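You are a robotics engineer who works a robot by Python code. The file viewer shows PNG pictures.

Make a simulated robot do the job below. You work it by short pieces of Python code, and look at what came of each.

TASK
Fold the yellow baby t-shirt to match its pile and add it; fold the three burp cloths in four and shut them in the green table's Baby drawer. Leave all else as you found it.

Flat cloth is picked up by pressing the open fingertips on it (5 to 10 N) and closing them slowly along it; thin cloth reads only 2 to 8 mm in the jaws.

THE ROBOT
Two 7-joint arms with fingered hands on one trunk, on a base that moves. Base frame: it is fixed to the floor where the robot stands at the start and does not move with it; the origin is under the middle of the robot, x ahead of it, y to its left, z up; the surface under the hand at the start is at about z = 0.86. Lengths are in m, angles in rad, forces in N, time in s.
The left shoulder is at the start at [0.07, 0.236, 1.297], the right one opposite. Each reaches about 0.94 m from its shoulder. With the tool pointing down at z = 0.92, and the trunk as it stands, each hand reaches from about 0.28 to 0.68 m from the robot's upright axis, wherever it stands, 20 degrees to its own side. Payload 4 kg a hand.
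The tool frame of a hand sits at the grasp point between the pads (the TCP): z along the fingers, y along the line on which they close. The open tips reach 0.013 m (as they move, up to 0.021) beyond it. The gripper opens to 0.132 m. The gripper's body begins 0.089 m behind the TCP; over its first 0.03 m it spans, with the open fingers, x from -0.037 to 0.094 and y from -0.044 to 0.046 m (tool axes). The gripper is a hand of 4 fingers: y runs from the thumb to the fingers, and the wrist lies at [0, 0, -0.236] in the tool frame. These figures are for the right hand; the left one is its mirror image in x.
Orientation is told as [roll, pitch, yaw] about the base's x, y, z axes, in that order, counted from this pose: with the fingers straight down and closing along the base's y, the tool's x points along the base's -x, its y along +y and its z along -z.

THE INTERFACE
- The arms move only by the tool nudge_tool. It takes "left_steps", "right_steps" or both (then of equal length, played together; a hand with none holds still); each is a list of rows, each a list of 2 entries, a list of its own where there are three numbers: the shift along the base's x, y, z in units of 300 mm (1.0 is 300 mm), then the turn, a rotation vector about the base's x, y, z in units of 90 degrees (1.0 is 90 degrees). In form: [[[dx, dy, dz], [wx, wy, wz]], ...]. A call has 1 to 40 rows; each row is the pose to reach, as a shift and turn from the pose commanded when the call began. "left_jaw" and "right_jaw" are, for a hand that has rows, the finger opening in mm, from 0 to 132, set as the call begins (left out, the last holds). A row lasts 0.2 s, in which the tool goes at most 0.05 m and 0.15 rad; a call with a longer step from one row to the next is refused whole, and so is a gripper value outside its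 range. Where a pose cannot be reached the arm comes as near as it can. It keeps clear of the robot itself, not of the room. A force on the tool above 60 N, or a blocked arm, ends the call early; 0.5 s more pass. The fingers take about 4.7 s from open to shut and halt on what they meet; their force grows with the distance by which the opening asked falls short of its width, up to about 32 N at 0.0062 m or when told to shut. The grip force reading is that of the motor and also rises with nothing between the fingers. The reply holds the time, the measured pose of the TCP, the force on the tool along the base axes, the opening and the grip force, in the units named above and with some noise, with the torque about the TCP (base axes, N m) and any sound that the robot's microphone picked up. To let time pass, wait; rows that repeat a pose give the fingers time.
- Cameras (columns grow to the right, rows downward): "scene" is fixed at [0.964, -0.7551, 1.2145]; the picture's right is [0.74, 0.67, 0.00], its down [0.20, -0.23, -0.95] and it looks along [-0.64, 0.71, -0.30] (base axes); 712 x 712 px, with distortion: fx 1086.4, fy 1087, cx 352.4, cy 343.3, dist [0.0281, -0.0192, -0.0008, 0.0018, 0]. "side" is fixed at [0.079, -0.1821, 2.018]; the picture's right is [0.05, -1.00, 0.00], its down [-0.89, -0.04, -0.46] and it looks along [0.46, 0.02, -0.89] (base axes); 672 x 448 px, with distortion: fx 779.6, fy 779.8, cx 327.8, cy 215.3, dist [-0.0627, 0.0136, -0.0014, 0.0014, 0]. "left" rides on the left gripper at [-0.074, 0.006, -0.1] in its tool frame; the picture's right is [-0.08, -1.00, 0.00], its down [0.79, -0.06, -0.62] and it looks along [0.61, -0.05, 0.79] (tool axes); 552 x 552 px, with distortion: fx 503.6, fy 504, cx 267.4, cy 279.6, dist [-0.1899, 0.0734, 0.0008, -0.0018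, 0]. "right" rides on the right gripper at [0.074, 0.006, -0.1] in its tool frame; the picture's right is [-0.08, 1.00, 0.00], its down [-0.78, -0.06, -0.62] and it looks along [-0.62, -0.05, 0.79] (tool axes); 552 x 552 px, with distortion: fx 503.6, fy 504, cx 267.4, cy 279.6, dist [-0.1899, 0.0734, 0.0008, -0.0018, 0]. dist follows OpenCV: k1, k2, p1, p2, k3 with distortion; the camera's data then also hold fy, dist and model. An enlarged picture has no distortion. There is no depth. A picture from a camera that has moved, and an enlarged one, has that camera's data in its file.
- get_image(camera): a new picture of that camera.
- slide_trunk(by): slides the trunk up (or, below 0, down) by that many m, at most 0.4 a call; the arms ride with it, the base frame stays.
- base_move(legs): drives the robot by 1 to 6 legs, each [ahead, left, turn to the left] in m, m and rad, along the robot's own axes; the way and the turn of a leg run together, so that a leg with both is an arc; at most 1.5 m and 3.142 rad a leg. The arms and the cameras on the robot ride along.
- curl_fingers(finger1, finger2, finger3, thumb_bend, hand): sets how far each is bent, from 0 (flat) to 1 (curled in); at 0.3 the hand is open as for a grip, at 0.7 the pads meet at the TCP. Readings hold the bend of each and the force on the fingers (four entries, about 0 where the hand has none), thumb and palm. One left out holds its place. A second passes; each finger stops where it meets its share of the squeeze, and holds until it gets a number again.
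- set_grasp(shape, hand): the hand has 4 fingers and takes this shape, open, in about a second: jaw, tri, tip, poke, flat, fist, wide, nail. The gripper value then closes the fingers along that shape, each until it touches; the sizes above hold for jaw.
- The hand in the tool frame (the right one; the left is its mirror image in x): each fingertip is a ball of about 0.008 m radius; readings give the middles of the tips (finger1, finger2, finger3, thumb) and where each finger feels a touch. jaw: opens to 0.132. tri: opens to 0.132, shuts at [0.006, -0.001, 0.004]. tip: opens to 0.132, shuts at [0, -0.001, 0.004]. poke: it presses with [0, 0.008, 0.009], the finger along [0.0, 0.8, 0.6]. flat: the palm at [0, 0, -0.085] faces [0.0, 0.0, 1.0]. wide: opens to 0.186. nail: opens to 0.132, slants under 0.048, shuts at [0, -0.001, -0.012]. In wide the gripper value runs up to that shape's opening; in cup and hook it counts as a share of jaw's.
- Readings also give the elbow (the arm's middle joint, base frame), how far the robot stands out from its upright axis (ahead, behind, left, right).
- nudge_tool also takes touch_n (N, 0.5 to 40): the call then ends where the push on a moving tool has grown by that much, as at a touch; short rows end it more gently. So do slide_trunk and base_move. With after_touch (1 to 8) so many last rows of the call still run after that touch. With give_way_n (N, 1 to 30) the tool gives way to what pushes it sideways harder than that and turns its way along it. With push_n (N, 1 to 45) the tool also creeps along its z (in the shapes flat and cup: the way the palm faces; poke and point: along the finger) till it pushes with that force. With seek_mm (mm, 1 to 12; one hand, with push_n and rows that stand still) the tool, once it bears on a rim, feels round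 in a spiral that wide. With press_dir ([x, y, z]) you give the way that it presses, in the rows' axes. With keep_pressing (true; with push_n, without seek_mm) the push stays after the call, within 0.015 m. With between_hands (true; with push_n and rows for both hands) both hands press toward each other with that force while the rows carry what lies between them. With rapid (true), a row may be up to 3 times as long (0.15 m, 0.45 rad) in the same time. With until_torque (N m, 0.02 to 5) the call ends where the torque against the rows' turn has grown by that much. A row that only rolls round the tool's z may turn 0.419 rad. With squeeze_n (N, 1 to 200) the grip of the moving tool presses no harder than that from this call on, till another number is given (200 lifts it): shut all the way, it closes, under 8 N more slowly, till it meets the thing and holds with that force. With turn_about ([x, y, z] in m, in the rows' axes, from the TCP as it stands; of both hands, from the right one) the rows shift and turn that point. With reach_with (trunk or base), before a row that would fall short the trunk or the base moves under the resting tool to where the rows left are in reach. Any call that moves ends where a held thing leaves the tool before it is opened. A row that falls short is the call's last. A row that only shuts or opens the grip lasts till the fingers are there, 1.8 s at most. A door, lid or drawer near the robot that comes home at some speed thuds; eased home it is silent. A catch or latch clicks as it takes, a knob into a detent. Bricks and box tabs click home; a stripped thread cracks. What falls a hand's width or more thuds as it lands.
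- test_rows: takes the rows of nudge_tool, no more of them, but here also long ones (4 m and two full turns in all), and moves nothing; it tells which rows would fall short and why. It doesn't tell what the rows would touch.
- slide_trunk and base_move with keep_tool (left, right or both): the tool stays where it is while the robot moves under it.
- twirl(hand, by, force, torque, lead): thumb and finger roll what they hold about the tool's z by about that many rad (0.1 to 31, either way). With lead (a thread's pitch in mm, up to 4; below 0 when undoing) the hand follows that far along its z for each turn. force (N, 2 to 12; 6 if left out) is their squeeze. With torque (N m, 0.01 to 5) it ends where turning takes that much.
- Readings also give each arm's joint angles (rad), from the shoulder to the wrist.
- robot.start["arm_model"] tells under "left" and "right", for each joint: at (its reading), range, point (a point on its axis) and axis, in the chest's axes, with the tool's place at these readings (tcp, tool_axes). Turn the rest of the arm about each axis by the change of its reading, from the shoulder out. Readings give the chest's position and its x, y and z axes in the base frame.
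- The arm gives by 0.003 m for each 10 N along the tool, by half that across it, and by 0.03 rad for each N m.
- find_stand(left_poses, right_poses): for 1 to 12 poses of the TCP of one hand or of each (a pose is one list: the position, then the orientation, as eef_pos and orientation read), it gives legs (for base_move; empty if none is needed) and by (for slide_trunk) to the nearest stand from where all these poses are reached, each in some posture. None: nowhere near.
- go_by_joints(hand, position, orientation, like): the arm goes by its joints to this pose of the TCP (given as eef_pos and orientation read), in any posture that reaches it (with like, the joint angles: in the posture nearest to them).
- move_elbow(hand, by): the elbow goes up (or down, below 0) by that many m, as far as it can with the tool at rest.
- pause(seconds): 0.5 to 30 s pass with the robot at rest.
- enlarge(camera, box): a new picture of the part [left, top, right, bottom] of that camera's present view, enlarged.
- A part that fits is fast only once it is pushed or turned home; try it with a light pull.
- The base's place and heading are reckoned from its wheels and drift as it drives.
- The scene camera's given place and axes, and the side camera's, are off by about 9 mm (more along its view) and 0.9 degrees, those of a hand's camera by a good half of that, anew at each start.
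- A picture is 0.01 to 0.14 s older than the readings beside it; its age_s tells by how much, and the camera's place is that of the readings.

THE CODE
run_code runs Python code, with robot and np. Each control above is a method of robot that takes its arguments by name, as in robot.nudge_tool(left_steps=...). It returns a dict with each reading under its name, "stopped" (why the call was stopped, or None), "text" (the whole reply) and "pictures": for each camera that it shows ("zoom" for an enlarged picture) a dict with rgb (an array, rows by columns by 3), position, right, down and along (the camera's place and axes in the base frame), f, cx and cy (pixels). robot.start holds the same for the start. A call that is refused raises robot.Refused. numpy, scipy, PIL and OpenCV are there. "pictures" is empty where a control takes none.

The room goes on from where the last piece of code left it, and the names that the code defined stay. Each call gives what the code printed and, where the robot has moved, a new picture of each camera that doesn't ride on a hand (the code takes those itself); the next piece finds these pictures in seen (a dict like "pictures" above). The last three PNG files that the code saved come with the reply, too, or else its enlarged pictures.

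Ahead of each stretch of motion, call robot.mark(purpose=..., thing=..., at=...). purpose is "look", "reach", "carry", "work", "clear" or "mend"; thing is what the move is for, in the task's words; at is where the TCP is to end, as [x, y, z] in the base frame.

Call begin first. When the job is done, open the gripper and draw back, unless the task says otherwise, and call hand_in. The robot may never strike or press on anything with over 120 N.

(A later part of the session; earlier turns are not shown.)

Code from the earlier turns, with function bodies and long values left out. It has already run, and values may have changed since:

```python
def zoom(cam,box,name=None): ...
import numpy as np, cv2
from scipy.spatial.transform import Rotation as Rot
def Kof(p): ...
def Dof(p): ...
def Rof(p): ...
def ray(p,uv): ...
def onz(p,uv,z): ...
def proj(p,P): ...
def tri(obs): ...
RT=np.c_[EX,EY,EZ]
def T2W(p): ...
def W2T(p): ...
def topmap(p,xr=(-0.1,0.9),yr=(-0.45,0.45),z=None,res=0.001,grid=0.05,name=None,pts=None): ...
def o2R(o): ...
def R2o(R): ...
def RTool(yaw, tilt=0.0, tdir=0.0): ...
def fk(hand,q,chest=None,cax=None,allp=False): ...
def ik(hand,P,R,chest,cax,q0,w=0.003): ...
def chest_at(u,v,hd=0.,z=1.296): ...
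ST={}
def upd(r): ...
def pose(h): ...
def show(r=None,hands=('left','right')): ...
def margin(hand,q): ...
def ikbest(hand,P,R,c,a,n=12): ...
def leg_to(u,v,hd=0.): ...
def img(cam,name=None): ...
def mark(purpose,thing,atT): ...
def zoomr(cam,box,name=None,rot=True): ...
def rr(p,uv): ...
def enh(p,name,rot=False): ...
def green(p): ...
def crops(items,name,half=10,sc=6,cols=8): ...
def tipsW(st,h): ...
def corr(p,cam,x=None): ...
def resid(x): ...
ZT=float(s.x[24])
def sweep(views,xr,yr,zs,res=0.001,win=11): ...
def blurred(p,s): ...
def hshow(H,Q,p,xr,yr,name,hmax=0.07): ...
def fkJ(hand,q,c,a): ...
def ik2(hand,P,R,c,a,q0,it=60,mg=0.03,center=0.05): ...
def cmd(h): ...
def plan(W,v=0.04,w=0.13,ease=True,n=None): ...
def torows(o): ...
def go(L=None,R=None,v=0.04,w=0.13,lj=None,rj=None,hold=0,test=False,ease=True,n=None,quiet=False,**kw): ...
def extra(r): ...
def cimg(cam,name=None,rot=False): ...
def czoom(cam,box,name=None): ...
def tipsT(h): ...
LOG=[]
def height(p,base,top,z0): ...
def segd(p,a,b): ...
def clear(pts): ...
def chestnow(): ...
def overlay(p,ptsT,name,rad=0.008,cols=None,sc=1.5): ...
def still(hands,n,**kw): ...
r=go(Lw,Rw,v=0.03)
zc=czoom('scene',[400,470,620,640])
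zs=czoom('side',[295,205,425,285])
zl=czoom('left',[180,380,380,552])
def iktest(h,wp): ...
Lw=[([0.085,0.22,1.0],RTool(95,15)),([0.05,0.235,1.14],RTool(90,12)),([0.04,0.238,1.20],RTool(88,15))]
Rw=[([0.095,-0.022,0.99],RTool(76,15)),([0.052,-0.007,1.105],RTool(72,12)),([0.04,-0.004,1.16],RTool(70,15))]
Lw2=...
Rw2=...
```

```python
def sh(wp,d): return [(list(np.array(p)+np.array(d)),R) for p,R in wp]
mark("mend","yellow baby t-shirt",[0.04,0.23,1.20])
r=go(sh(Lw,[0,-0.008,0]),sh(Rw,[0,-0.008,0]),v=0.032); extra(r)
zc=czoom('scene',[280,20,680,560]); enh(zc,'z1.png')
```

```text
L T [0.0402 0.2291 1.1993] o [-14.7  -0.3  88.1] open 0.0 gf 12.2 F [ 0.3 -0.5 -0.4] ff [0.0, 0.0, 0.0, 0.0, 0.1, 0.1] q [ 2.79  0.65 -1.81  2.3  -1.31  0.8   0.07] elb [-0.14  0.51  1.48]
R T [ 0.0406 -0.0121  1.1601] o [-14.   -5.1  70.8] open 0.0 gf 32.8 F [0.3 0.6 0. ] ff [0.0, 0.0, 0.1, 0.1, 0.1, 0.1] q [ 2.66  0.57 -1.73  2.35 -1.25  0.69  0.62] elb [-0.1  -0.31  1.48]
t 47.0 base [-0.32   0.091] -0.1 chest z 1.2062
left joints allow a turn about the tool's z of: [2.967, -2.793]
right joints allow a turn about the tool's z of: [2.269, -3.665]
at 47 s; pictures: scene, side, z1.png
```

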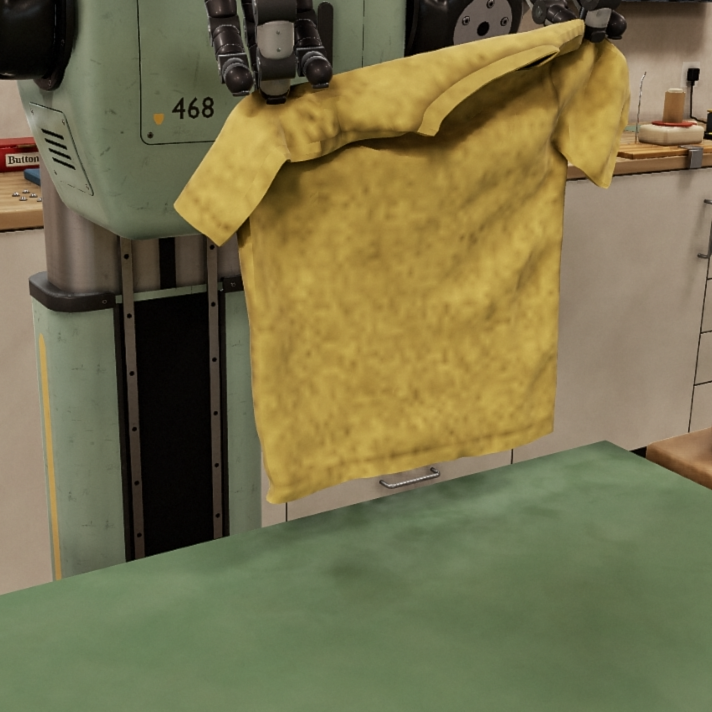

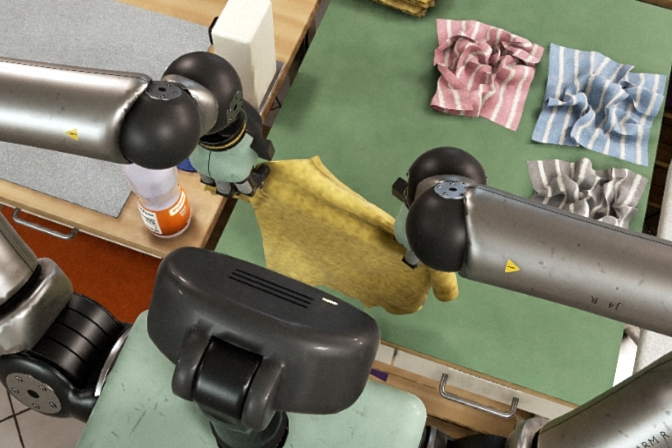

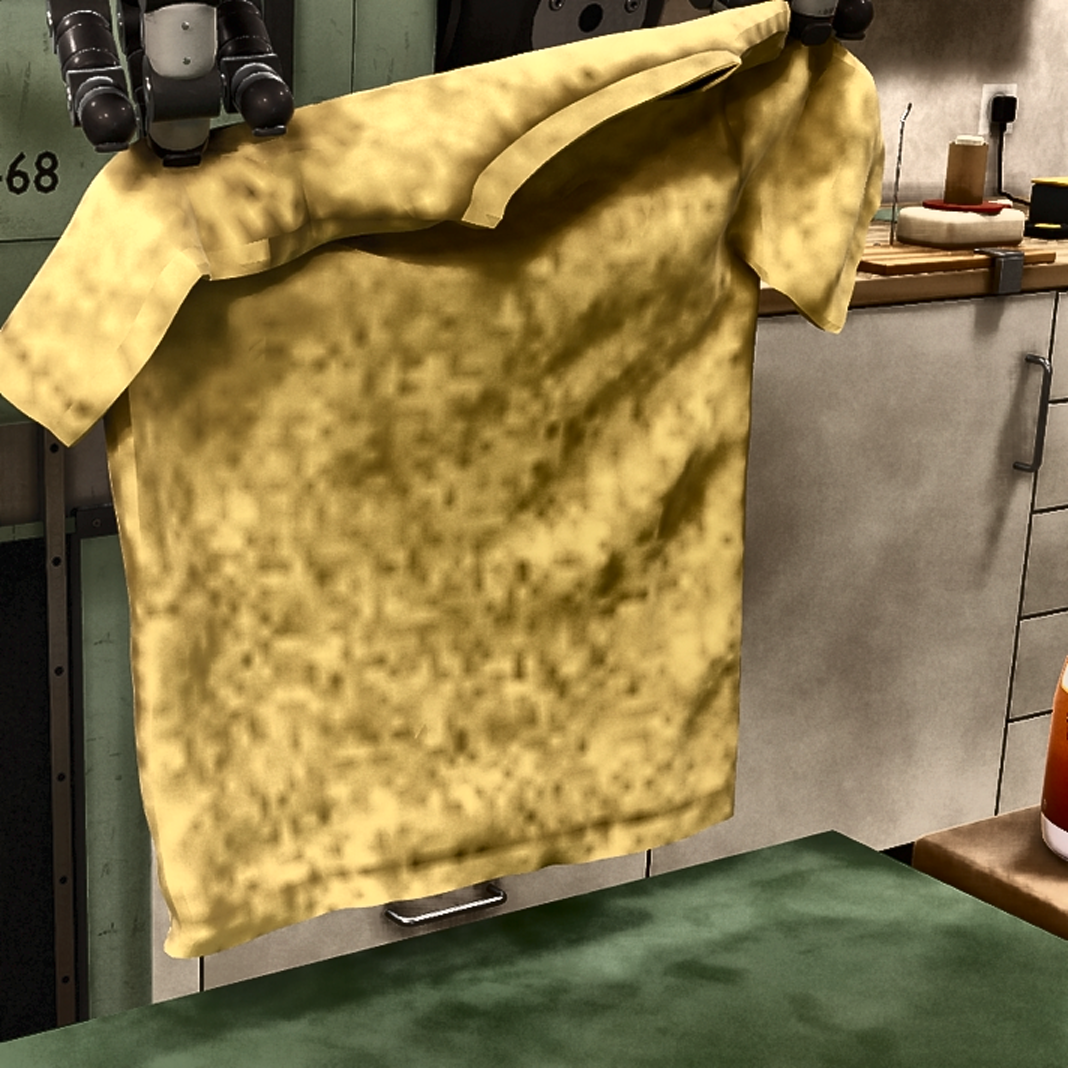

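```python
mark("work","yellow baby t-shirt",[0.325,0.23,0.965])
Lw2=[([0.05,0.23,1.16],RTool(88,12)),([0.16,0.23,1.07],RTool(92,5)),([0.325,0.23,0.965],RTool(97,0))]
Rw2=[([0.048,-0.012,1.122],RTool(70,12)),([0.14,-0.012,1.05],RTool(72,5)),([0.285,-0.012,0.96],RTool(76,0))]
r=go(Lw2,Rw2,v=0.03); extra(r)
R3=cimg('right','r.png'); L3=cimg('left','l.png')
topmap(czoom('side',[230,40,560,350]),xr=(0,0.5),yr=(-0.25,0.35),res=0.0007,z=ZT+0.004,name='m1.png');
```

```text
L T [0.3247 0.2302 0.9651] o [ 0.  -0.2 97. ] open 0.0 gf 11.9 F [-0.7 -0.6 -0.2] ff [0.1, 0.0, 0.0, 0.1, 0.0, 0.0] q [ 2.03  0.2  -2.26  1.23 -1.16  0.61 -0.45] elb [0.07 0.37 1.34]
R T [ 0.2849 -0.0117  0.9603] o [ 0.1 -0.3 75.9] open 0.0 gf 31.8 F [0.5 1.  0. ] ff [0.0, 0.1, 0.1, 0.0, 0.1, 0.0] q [ 2.08  0.22 -2.22  1.44 -1.1   0.55 -0.13] elb [ 0.06 -0.2   1.36]
t 50.7 base [-0.32   0.091] -0.1 chest z 1.2066
left joints allow a turn about the tool's z of: [2.793, -3.491]
right joints allow a turn about the tool's z of: [3.316, -2.967]
at 51 s; pictures: scene, side, r.png, l.png, m1.png
```

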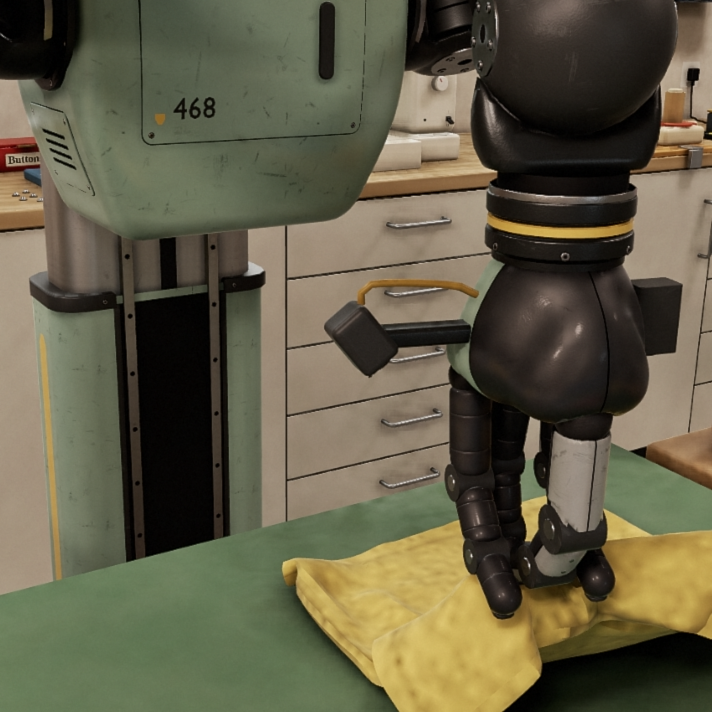

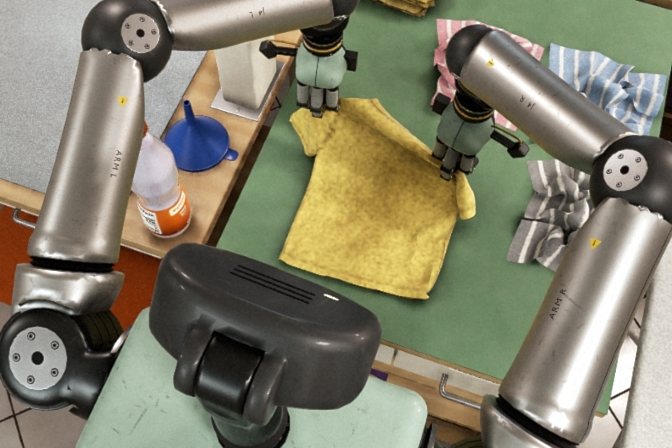

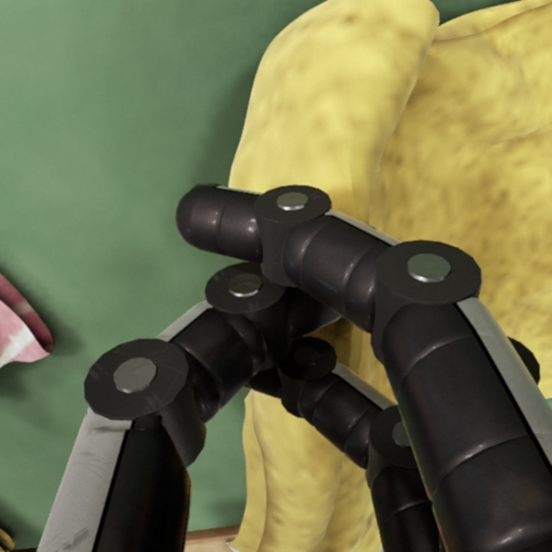

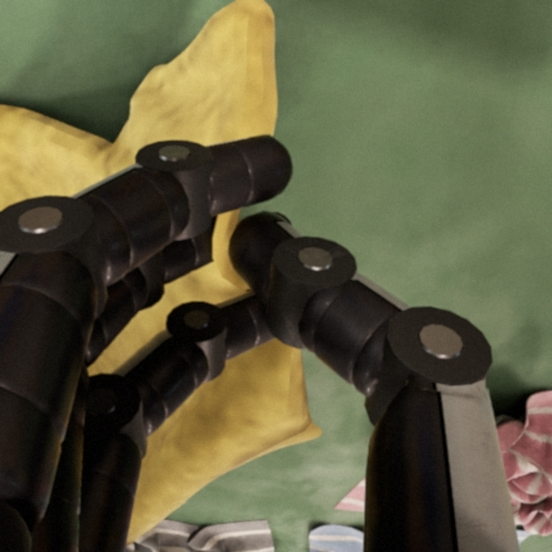

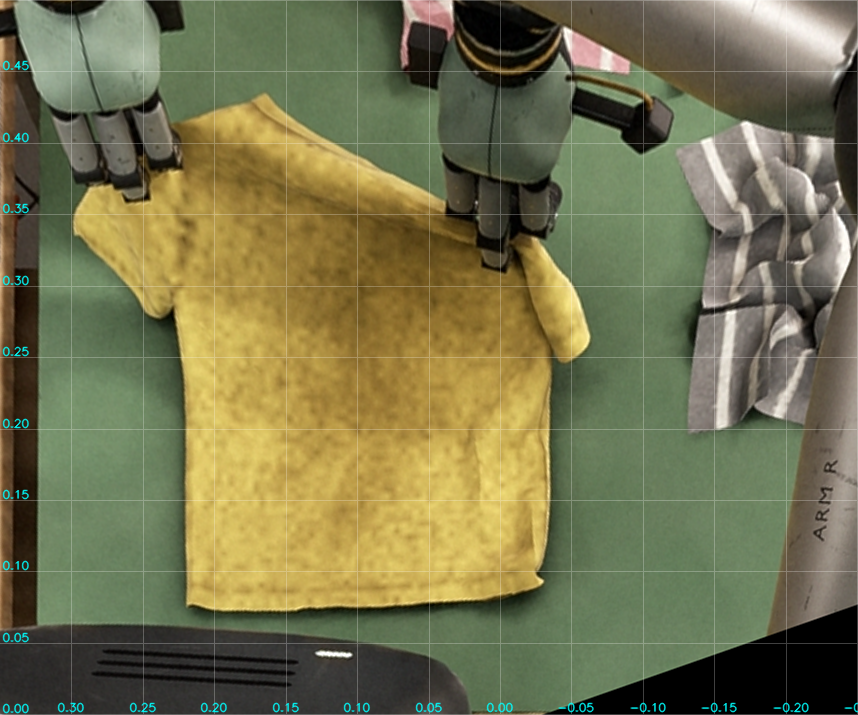

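```python
mark("work","yellow baby t-shirt",[0.325,0.228,0.882])
r=go([([0.322,0.229,0.915],RTool(97)),([0.325,0.228,0.882],RTool(97))],[([0.285,-0.008,0.915],RTool(76)),([0.285,-0.008,0.888],RTool(76))],v=0.018); extra(r)
R3=cimg('right','r.png'); L3=cimg('left','l.png')
topmap(czoom('side',[230,40,560,350]),xr=(0,0.5),yr=(-0.25,0.35),res=0.0007,z=ZT+0.004,name='m1.png');
```

```text
L T [0.325  0.2279 0.8818] o [-0.1 -0.2 97.1] open 0.0 gf 11.8 F [ 0.1 -0.2  1.5] ff [0.0, 0.0, 0.0, 0.0, 0.0, 0.0] q [ 1.86  0.21 -2.22  1.21 -1.11  0.46 -0.44] elb [0.08 0.38 1.29]
R T [ 0.2851 -0.0075  0.888 ] o [-0.3  0.3 75.9] open 0.0 gf 31.8 F [0.4 0.5 0.3] ff [0.0, 0.0, 0.0, 0.0, 0.0, 0.0] q [ 1.92  0.21 -2.22  1.4  -1.06  0.42 -0.13] elb [ 0.08 -0.19  1.31]
t 53.7 base [-0.32   0.091] -0.1 chest z 1.2071
left joints allow a turn about the tool's z of: [2.793, -3.665]
right joints allow a turn about the tool's z of: [3.316, -2.967]
at 54 s; pictures: scene, side, r.png, l.png, m1.png
```

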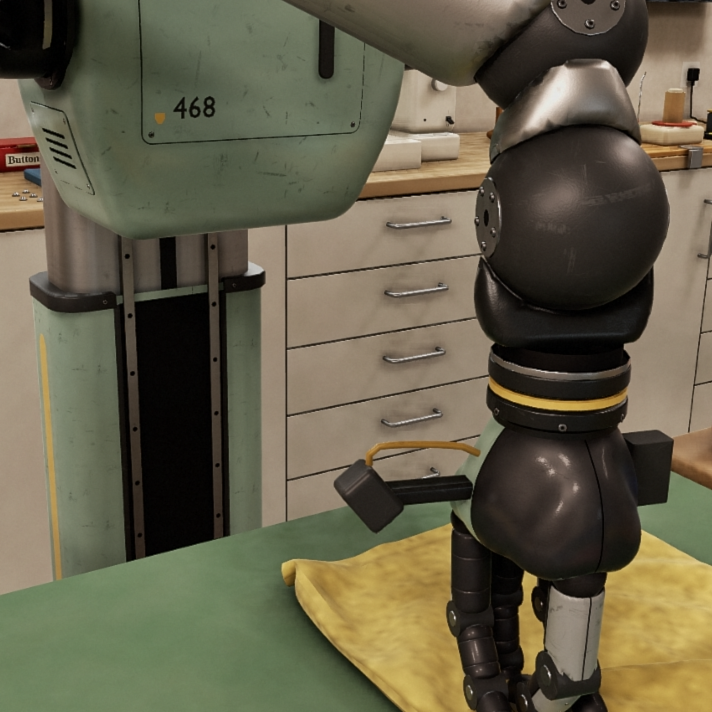

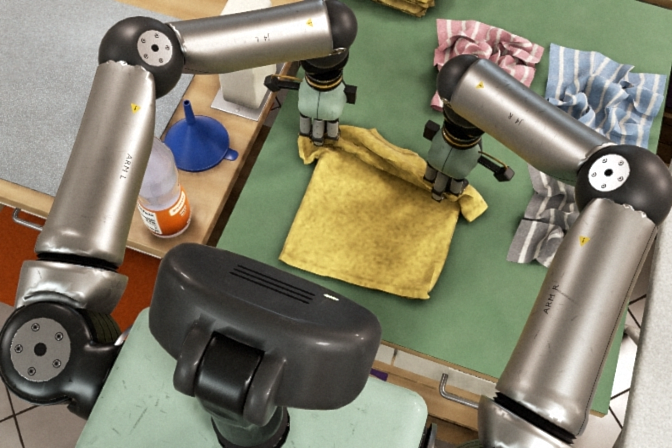

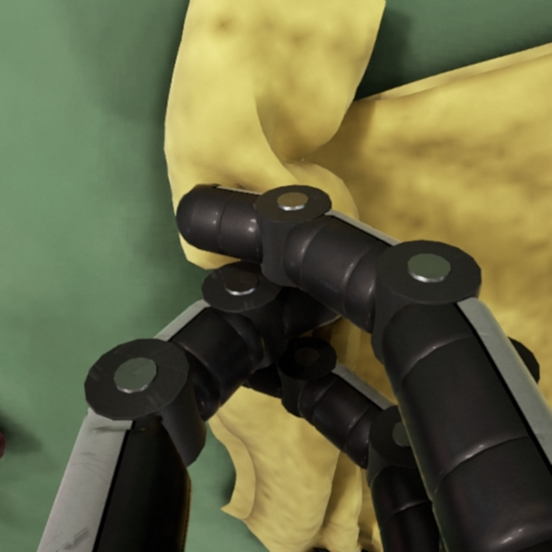

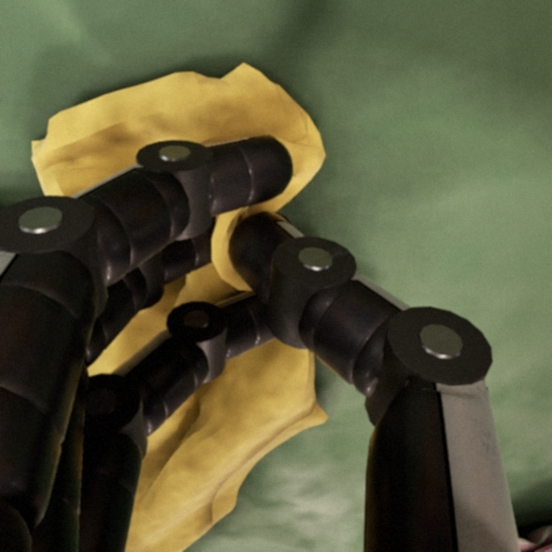

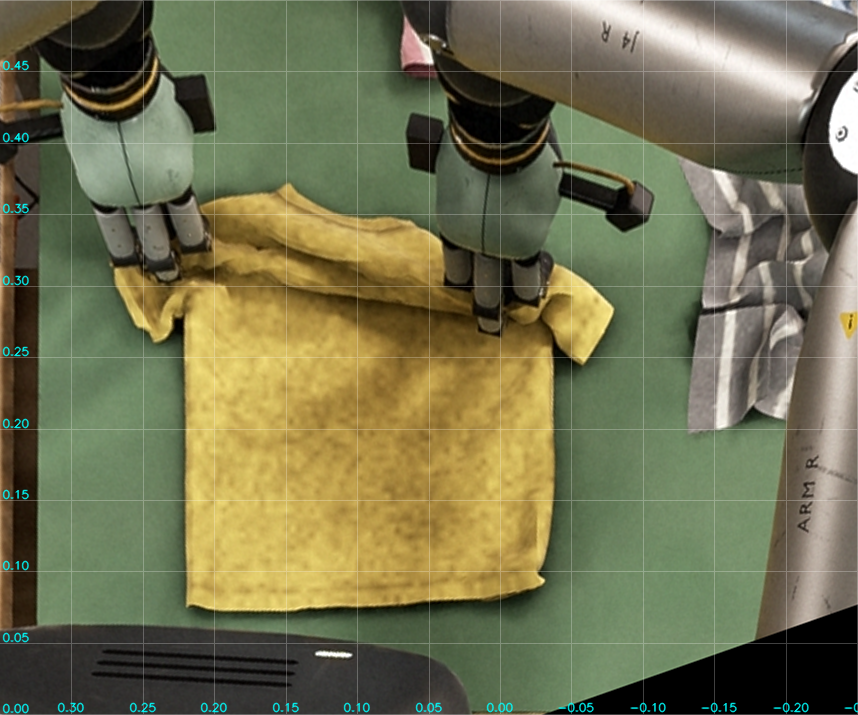

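```python
mark("work","yellow baby t-shirt",[0.37,0.229,0.889])
r=go([([0.35,0.229,0.892],RTool(97)),([0.37,0.229,0.889],RTool(97))],[([0.31,-0.010,0.897],RTool(76)),([0.332,-0.012,0.893],RTool(76))],v=0.015); extra(r)
R3=cimg('right','r.png'); L3=cimg('left','l.png')
topmap(czoom('side',[230,40,560,350]),xr=(0,0.5),yr=(-0.25,0.35),res=0.0007,z=ZT+0.004,name='m1.png');
```

```text
L T [0.3708 0.2289 0.8886] o [ 0.   0.1 97.1] open 0.0 gf 11.9 F [-0.  -0.2  0.4] ff [0.0, 0.0, 0.1, 0.0, 0.0, 0.0] q [ 1.8   0.08 -2.27  0.86 -1.16  0.6  -0.62] elb [0.09 0.33 1.27]
R T [ 0.3324 -0.0119  0.8934] o [ 0.1 -0.1 75.9] open 0.0 gf 32.0 F [0.1 0.7 0.3] ff [0.0, 0.0, 0.1, 0.0, 0.0, 0.0] q [ 1.87  0.13 -2.23  1.13 -1.11  0.52 -0.29] elb [ 0.09 -0.16  1.29]
t 55.2 base [-0.32   0.091] -0.1 chest z 1.2065
left joints allow a turn about the tool's z of: [2.618, -3.84]
right joints allow a turn about the tool's z of: [3.491, -2.967]
at 55 s; pictures: scene, side, r.png, l.png, m1.png
```

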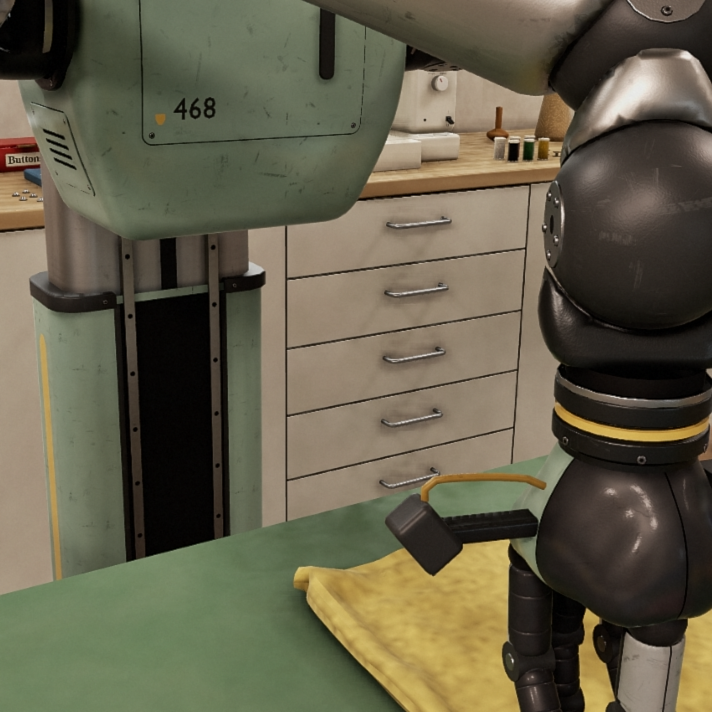

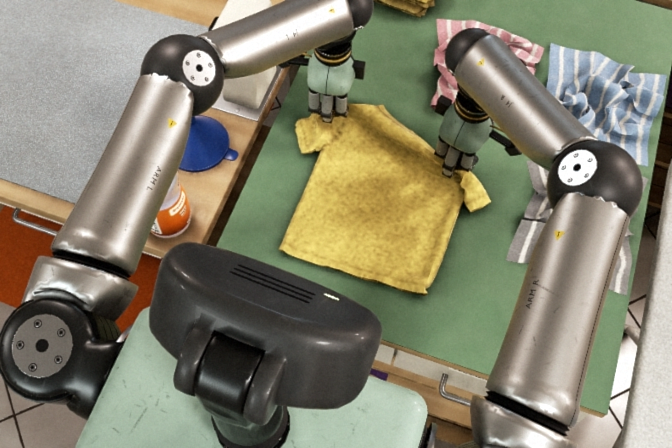

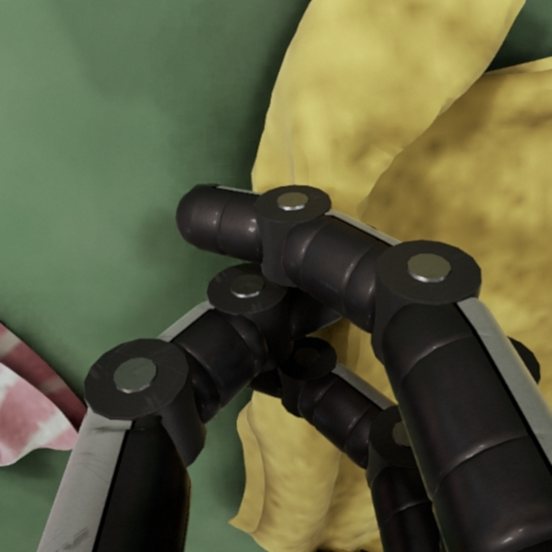

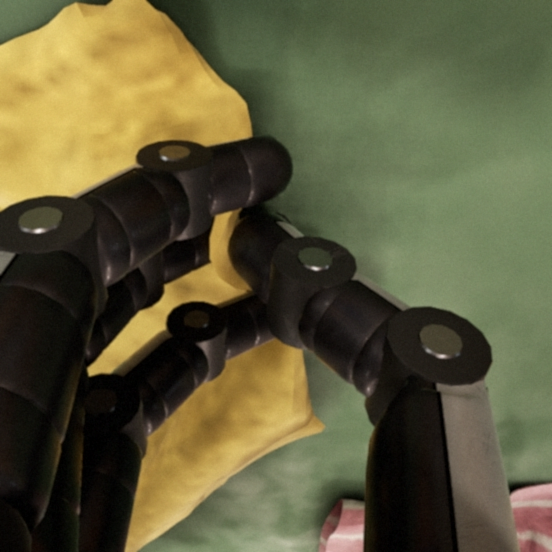

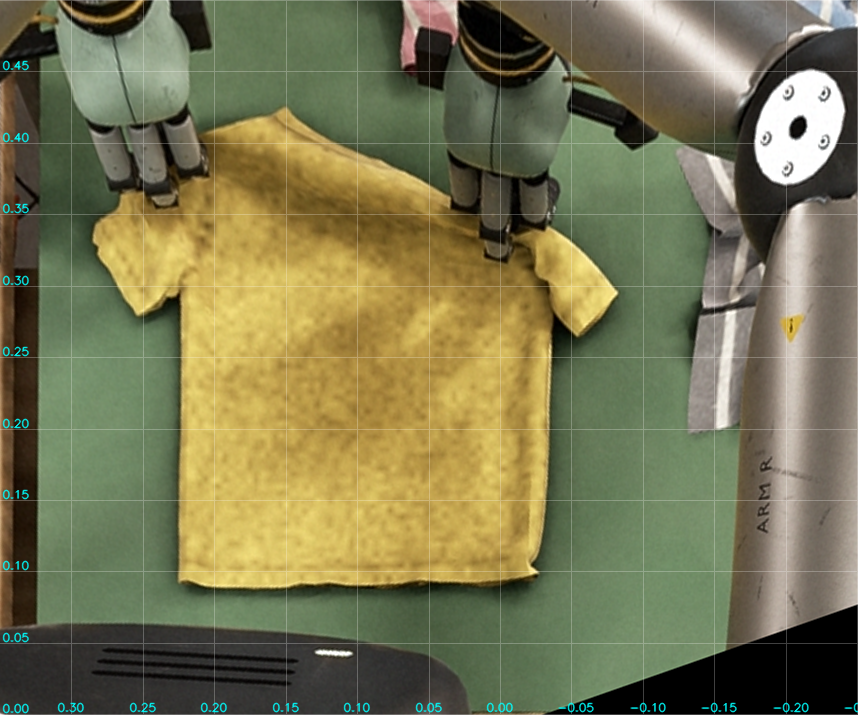

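```python
def release(L=None,R=None,lj=None,rj=None,wait=5,v=0.035,w=0.13,**kw):
    W={}
    if L is not None: W['left']=L
    if R is not None: W['right']=R
    out=plan(W,v,w); a={}
    for h,o in out.items(): a[h+'_steps']=[[[0.,0.,0.],[0.,0.,0.]]]*wait+torows(o)
    if lj is not None: a['left_jaw']=float(lj)
    if rj is not None: a['right_jaw']=float(rj)
    r=upd(robot.nudge_tool(**a,**kw)); LOG.append(r['text']); show(r,tuple(W)); extra(r); return r
mark("clear","yellow baby t-shirt",[0.34,0.225,0.99])
r=release([([0.372,0.229,0.93],RTool(97)),([0.34,0.225,0.99],RTool(100))],[([0.334,-0.012,0.93],RTool(76)),([0.32,-0.04,0.99],RTool(55))],lj=34,rj=40,wait=7)
R3=cimg('right','r.png'); L3=cimg('left','l.png')
topmap(czoom('side',[230,40,560,350]),xr=(0,0.5),yr=(-0.25,0.35),res=0.0007,z=ZT+0.004,name='m1.png');
```

```text
L T [0.3398 0.225  0.9897] o [ 0.   0.  99.7] open 0.0353 gf 0.1 F [-0.1  0.1 -0.3] ff [0.1, 0.0, 0.0, 0.0, 0.1, 0.0] q [ 1.99  0.16 -2.16  1.07 -1.31  0.61 -0.55] elb [0.07 0.36 1.33]
R T [ 0.3196 -0.0416  0.9895] o [-0.1 -0.2 55.1] open 0.0396 gf 0.1 F [0.1 0.1 0.1] ff [0.0, 0.0, 0.0, 0.1, 0.0, 0.0] q [ 2.02  0.24 -2.12  1.22 -1.3   0.55 -0.02] elb [ 0.07 -0.2   1.34]
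t 60.2 base [-0.32   0.091] -0.1 chest z 1.2065
left joints allow a turn about the tool's z of: [2.793, -3.665]
right joints allow a turn about the tool's z of: [2.967, -3.142]
at 60 s; pictures: scene, side, r.png, l.png, m1.png
```

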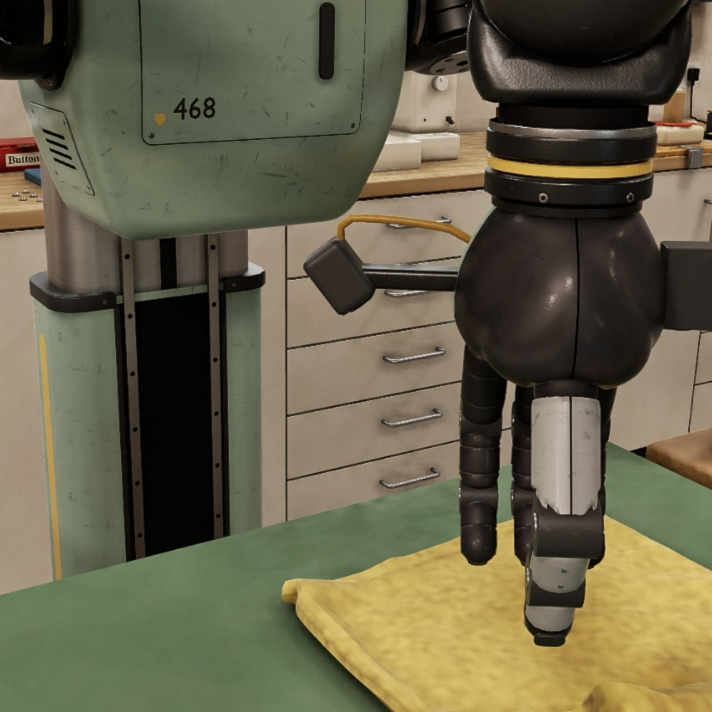

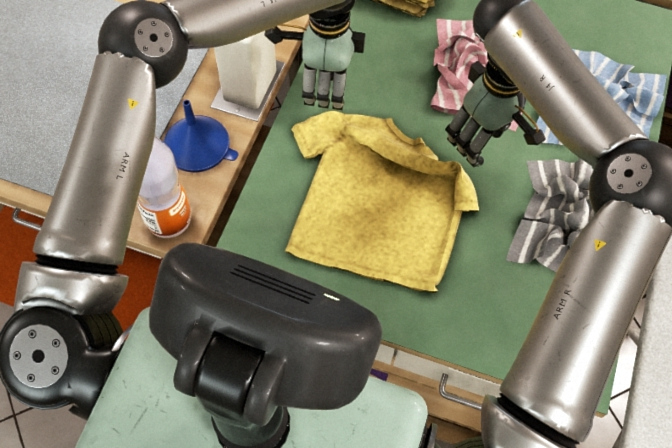

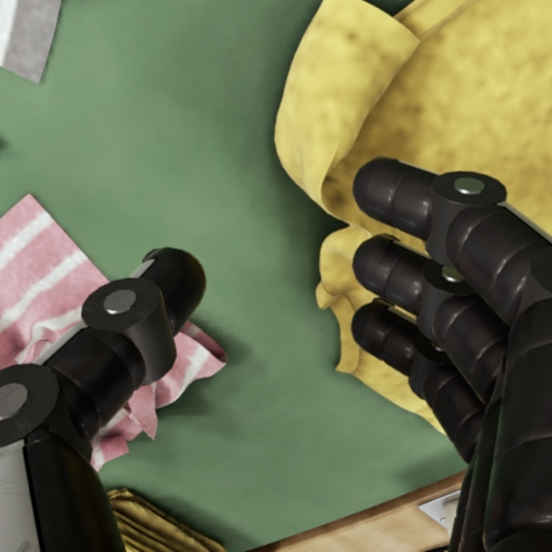

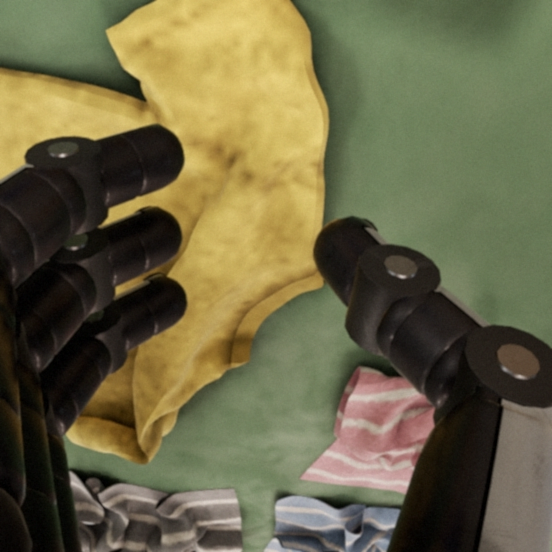

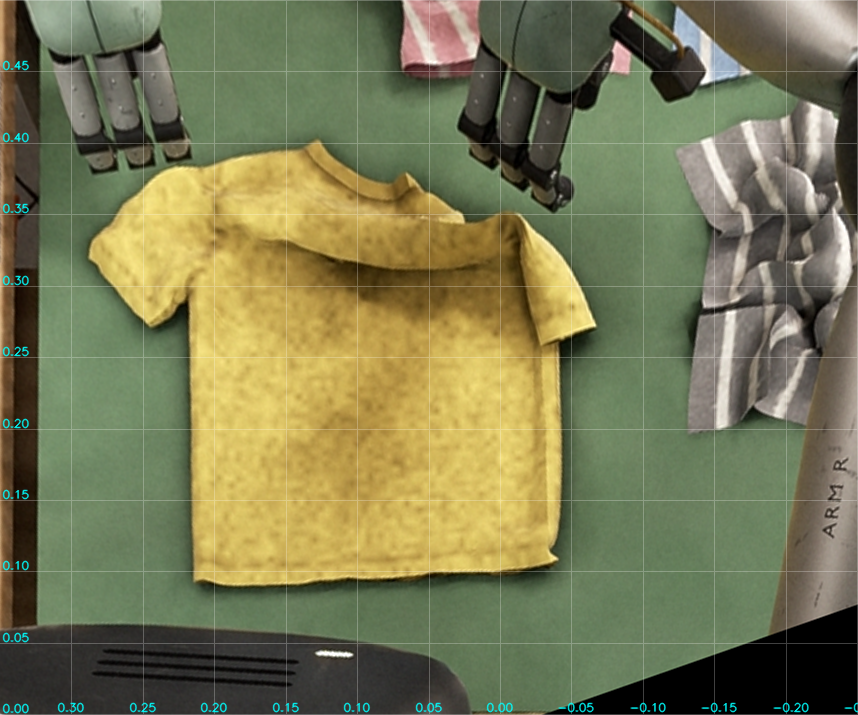

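```python
zs=czoom('side',[350,105,500,225]); enh(zs,'z1.png')
zr=czoom('right',[250,0,470,400]); enh(zr,'z2.png')
zl=czoom('left',[50,270,330,490]); enh(zl,'z3.png')
```

```text
at 60 s; pictures: z1.png, z2.png, z3.png
```

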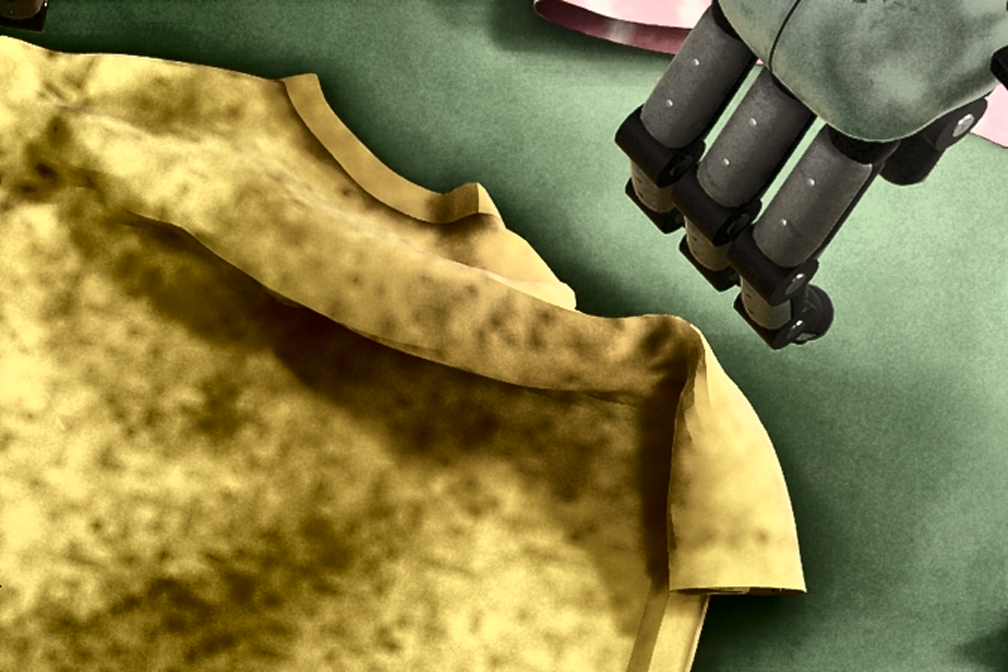

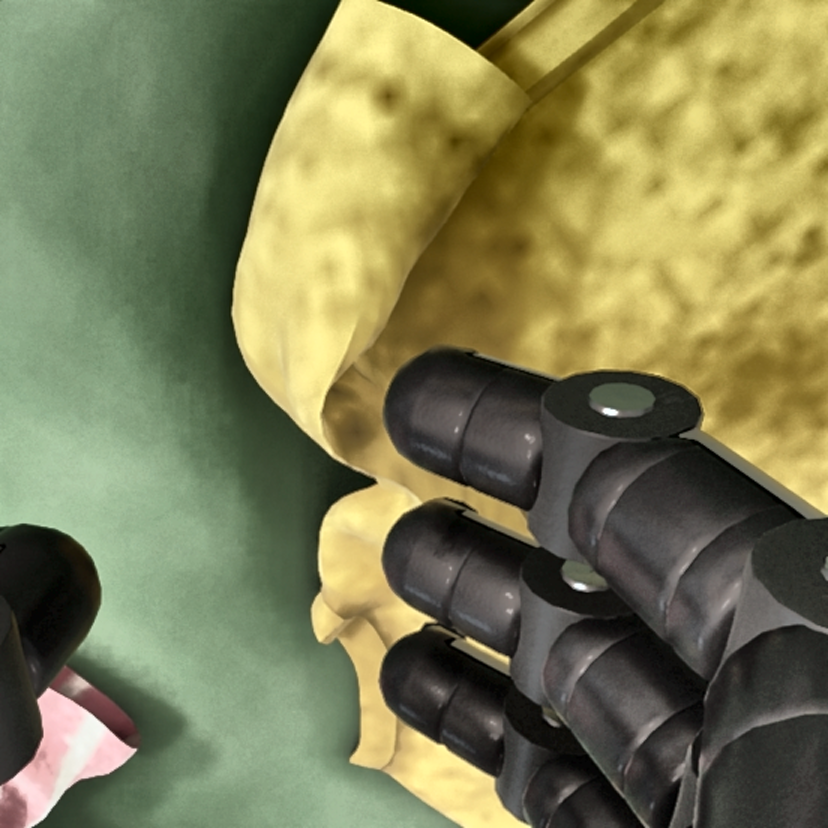

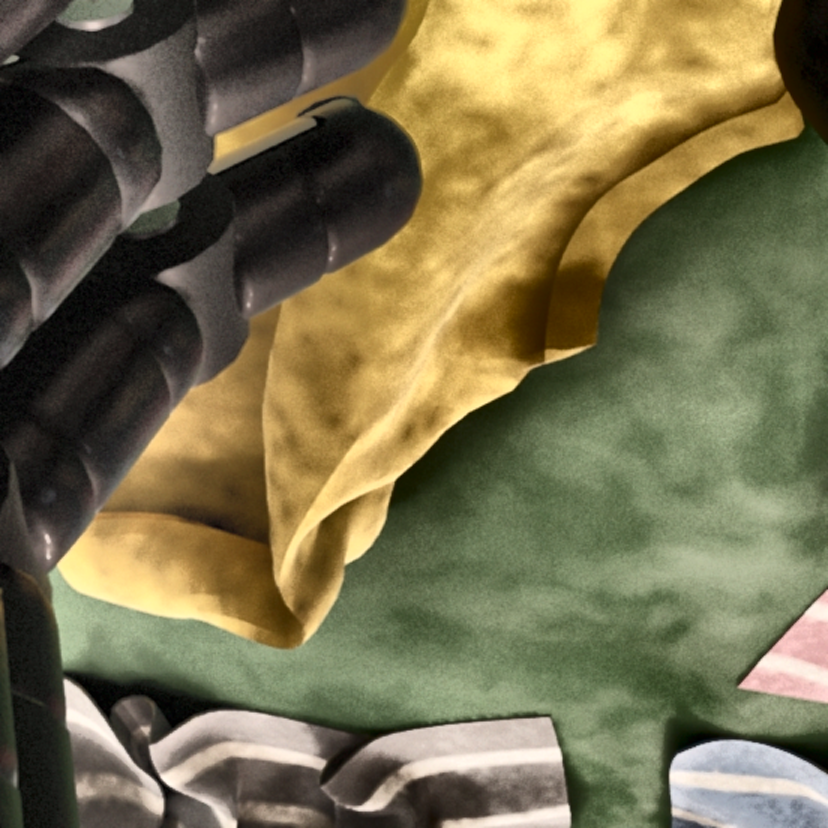

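```python
def tcp_for(contactT,R,tip_local):
    return list(np.array(contactT)-RT.T@R@np.array(tip_local))
RL=RTool(90,18); RR=RTool(88,18)
pl=np.array(tcp_for([0.357,0.092,ZT+0.008+0.008],RL,[0,0.026,0.005])); pr=np.array(tcp_for([0.135,0.07,ZT+0.008+0.008],RR,[0,0.028,0.005]))
print(pl,pr)
Lw=[([0.37,0.14,0.965],RTool(94,10)),(pl+[0.004,0,0.035],RL),(pl,RL)]
Rw=[([0.20,0.0,0.965],RTool(72,9)),(pr+[0.004,-0.004,0.035],RR),(pr,RR)]
iktest('left',Lw); iktest('right',Rw); go(Lw,Rw,test=True,v=0.03)
```

```text
[0.38018238 0.092      0.88622047] [0.16006828 0.06902281 0.88683324]
l [0.37  0.14  0.965] err 0.0 0.0 [ 1.95  0.01 -2.17  1.05 -1.14  0.47 -0.43] mg 0.33 elb [0.08 0.31 1.32] clr 0.143
l [0.384 0.092 0.921] err 0.0 0.0 [ 1.87 -0.06 -2.17  1.07 -1.02  0.26 -0.37] mg 0.35 elb [0.09 0.28 1.29] clr 0.136
l [0.38  0.092 0.886] err 0.0 0.0 [ 1.82 -0.06 -2.19  1.08 -0.99  0.21 -0.35] mg 0.35 elb [0.09 0.28 1.27] clr 0.123
r [0.2   0.    0.965] err 0.0 0.0 [ 2.12  0.39 -2.06  1.93 -1.14  0.22  0.24] mg 0.33 elb [ 0.04 -0.25  1.37] clr 0.363
r [0.164 0.065 0.922] err 0.0 0.0 [ 2.06  0.19 -2.06  2.06 -1.09 -0.05  0.28] mg 0.37 elb [ 0.06 -0.18  1.36] clr 0.279
r [0.16  0.069 0.887] err 0.0 0.0 [ 2.    0.15 -2.1   2.04 -1.06 -0.12  0.29] mg 0.4 elb [ 0.08 -0.17  1.34] clr 0.267
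10 rows: every row is in reach
left fingertips at the last pose, as now bent (base frame): [[0.835, -0.263, 0.874], [0.828, -0.284, 0.874], [0.822, -0.307, 0.874], [0.876, -0.298, 0.892]]
right fingertips at the last pose, as now bent (base frame): [[0.602, -0.263, 0.873], [0.609, -0.241, 0.873], [0.617, -0.219, 0.873], [0.66, -0.258, 0.892]]
at 60 s; pictures: scene, side
```

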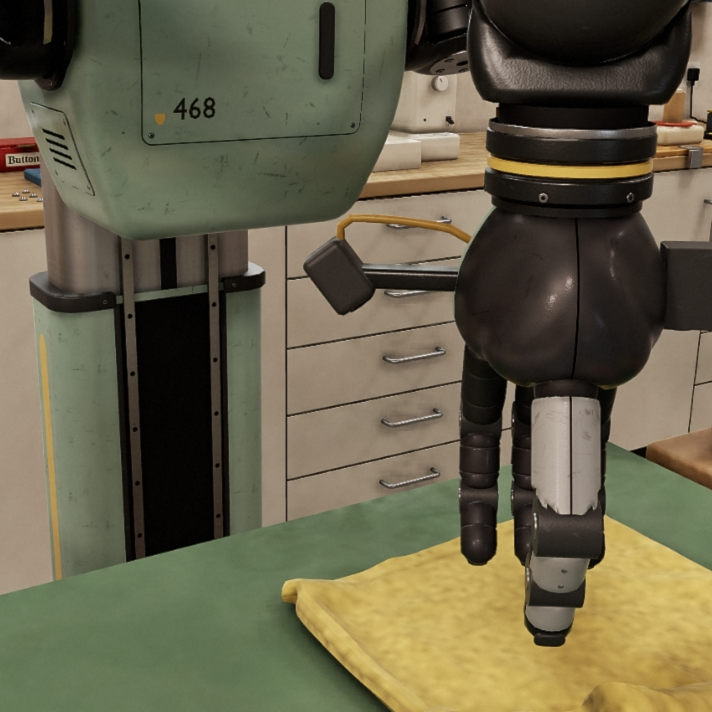

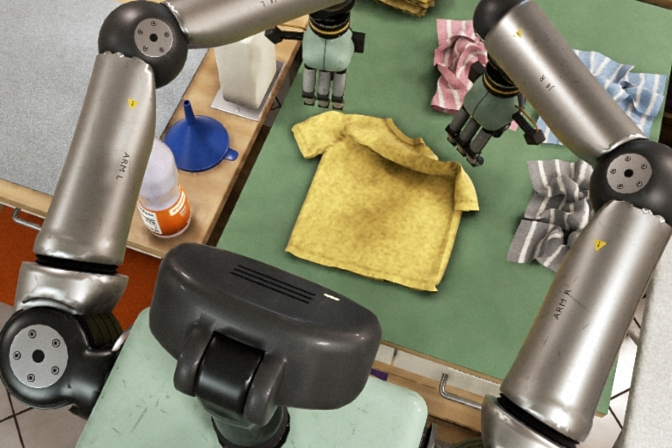

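```python
mark("reach","yellow baby t-shirt",pl)
r=go(Lw,Rw,v=0.03)
r=still(['left','right'],4,push_n=4,press_dir=[0,0,-1])
print(tipsT('left'),tipsT('right'))
L3=cimg('left','l.png')
```

```text
L T [0.3797 0.0918 0.8859] o [-17.9   0.1  90.1] open 0.0353 gf 0.1 F [ 0.4  0.4 -0.2] ff [0.0, 0.1, 0.1, 0.0, 0.1, 0.0] q [ 1.8  -0.03 -2.13  1.09 -1.03  0.17 -0.38] elb [0.09 0.29 1.27]
R T [0.1596 0.0701 0.8856] o [-18.1  -0.3  88.1] open 0.0396 gf 0.0 F [0.4 0.1 0.3] ff [0.0, 0.1, 0.1, 0.1, 0.0, 0.1] q [ 1.95  0.16 -2.04  2.04 -1.13 -0.14  0.29] elb [ 0.08 -0.17  1.32]
t 63.4 base [-0.32   0.091] -0.1 chest z 1.2059
L T [0.3792 0.0918 0.8832] o [-17.9   0.1  90.2] open 0.0353 gf 0.0 F [-0.7 -0.2  3.4] ff [0.1, 0.1, 0.0, 0.0, 0.1, 0.1] q [ 1.8  -0.03 -2.13  1.08 -1.03  0.17 -0.38] elb [0.09 0.29 1.27]
R T [0.1599 0.0702 0.8814] o [-18.1  -0.3  88.1] open 0.0396 gf 0.1 F [-0.4  0.5  2.8] ff [0.0, 0.0, 0.0, 0.0, 0.0, 0.0] q [ 1.94  0.16 -2.05  2.03 -1.13 -0.15  0.29] elb [ 0.08 -0.17  1.32]
t 64.6 base [-0.32   0.091] -0.1 chest z 1.2061
left joints allow a turn about the tool's z of: [2.967, -3.84]
right joints allow a turn about the tool's z of: [2.793, -3.491]
[[0.35737794 0.11493653 0.87075751]
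 [0.35749506 0.09143666 0.87070937]
 [0.35754656 0.06903693 0.87084931]
 [0.40518279 0.09234839 0.88898038]] [[0.1348802  0.04809042 0.86757356]
 [0.13521777 0.07149155 0.86775635]
 [0.13464003 0.09492206 0.86816576]
 [0.18776437 0.06884271 0.88705603]]
at 65 s; pictures: scene, side, l.png
```

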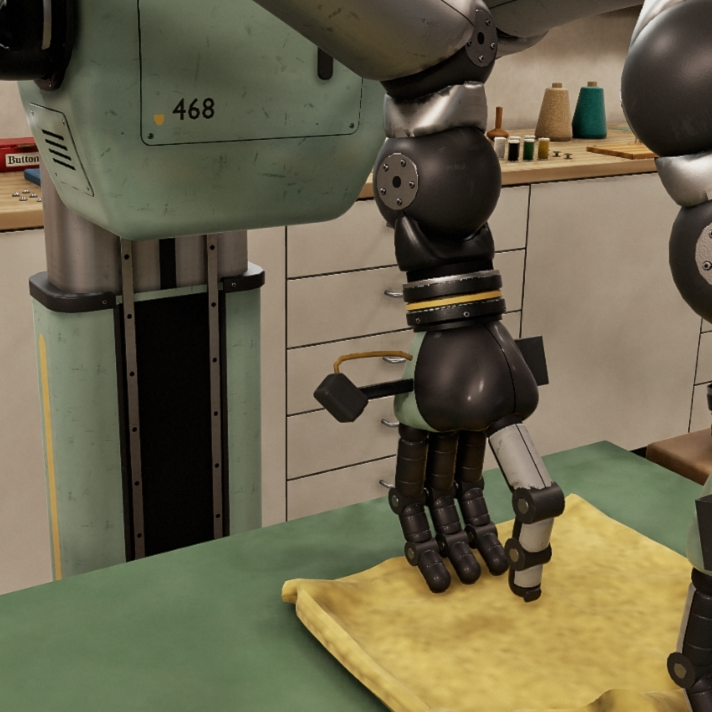

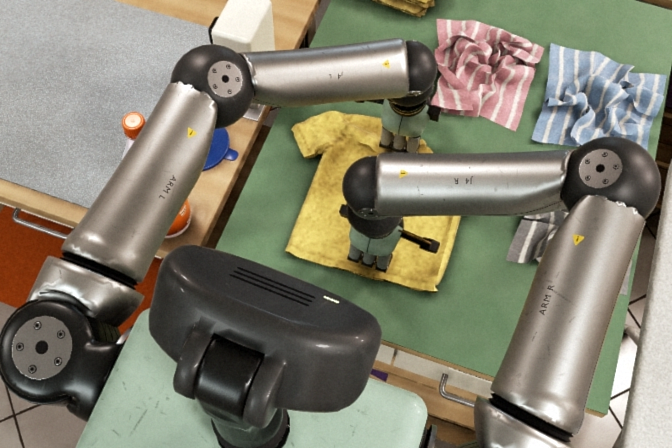

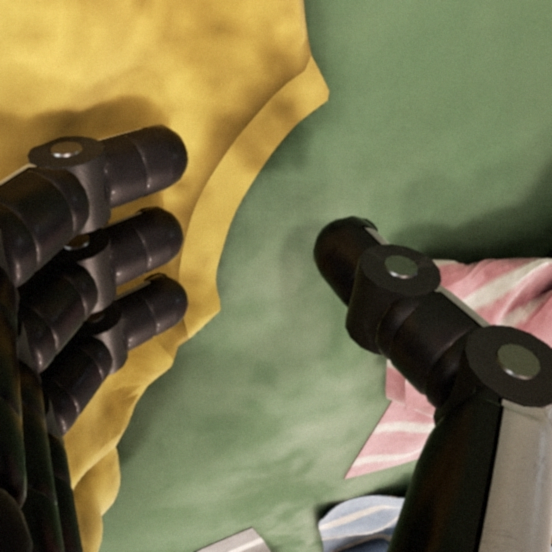

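```python
def curT(h): return W2T(cmd(h)[0])
pl=curT('left'); pr=curT('right')
mark("work","yellow baby t-shirt",pl+[0.025,0,0])
Rz=lambda d: Rot.from_euler('z',np.radians(d)).as_matrix()
r=go([(pl+[0.024,0.0,0],Rz(10)@pose('left')[1])],[(pr+[-0.03,0,0],pose('right')[1])],v=0.005,push_n=4,press_dir=[0,0,-1]); extra(r)
print(tipsT('left'),tipsT('right'))
L3=cimg('left','l.png'); R3=cimg('right','r.png')
topmap(czoom('side',[230,40,560,350]),xr=(0,0.5),yr=(-0.25,0.35),res=0.0007,z=ZT+0.004,name='m1.png');
```

```text
L T [0.4033 0.0922 0.8843] o [-17.8   0.   99.9] open 0.0353 gf 0.1 F [-0.6 -0.4  4.5] ff [0.0, 0.1, 0.0, 0.0, 0.0, 0.1] q [ 1.74 -0.15 -2.16  0.83 -1.09  0.24 -0.33] elb [0.09 0.25 1.25]
R T [0.1301 0.07   0.8818] o [-18.1  -0.3  88. ] open 0.0399 gf 0.0 F [1.9 0.4 4.3] ff [0.0, 0.0, 0.1, 0.1, 0.1, 0.0] q [ 1.95  0.15 -2.03  2.12 -1.16 -0.18  0.39] elb [ 0.08 -0.17  1.32]
t 66.7 base [-0.32   0.091] -0.1 chest z 1.2061
left joints allow a turn about the tool's z of: [2.967, -3.84]
right joints allow a turn about the tool's z of: [2.618, -3.491]
[[0.37678182 0.11029608 0.87164478]
 [0.38196159 0.08815681 0.87185219]
 [0.38657863 0.0659194  0.87187599]
 [0.42885876 0.09704674 0.89002922]] [[0.10449141 0.04798645 0.86800827]
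 [0.10360109 0.07123491 0.8675649 ]
 [0.10488197 0.09479966 0.86856576]
 [0.15795405 0.06861412 0.88745603]]
at 67 s; pictures: scene, side, l.png, r.png, m1.png
```

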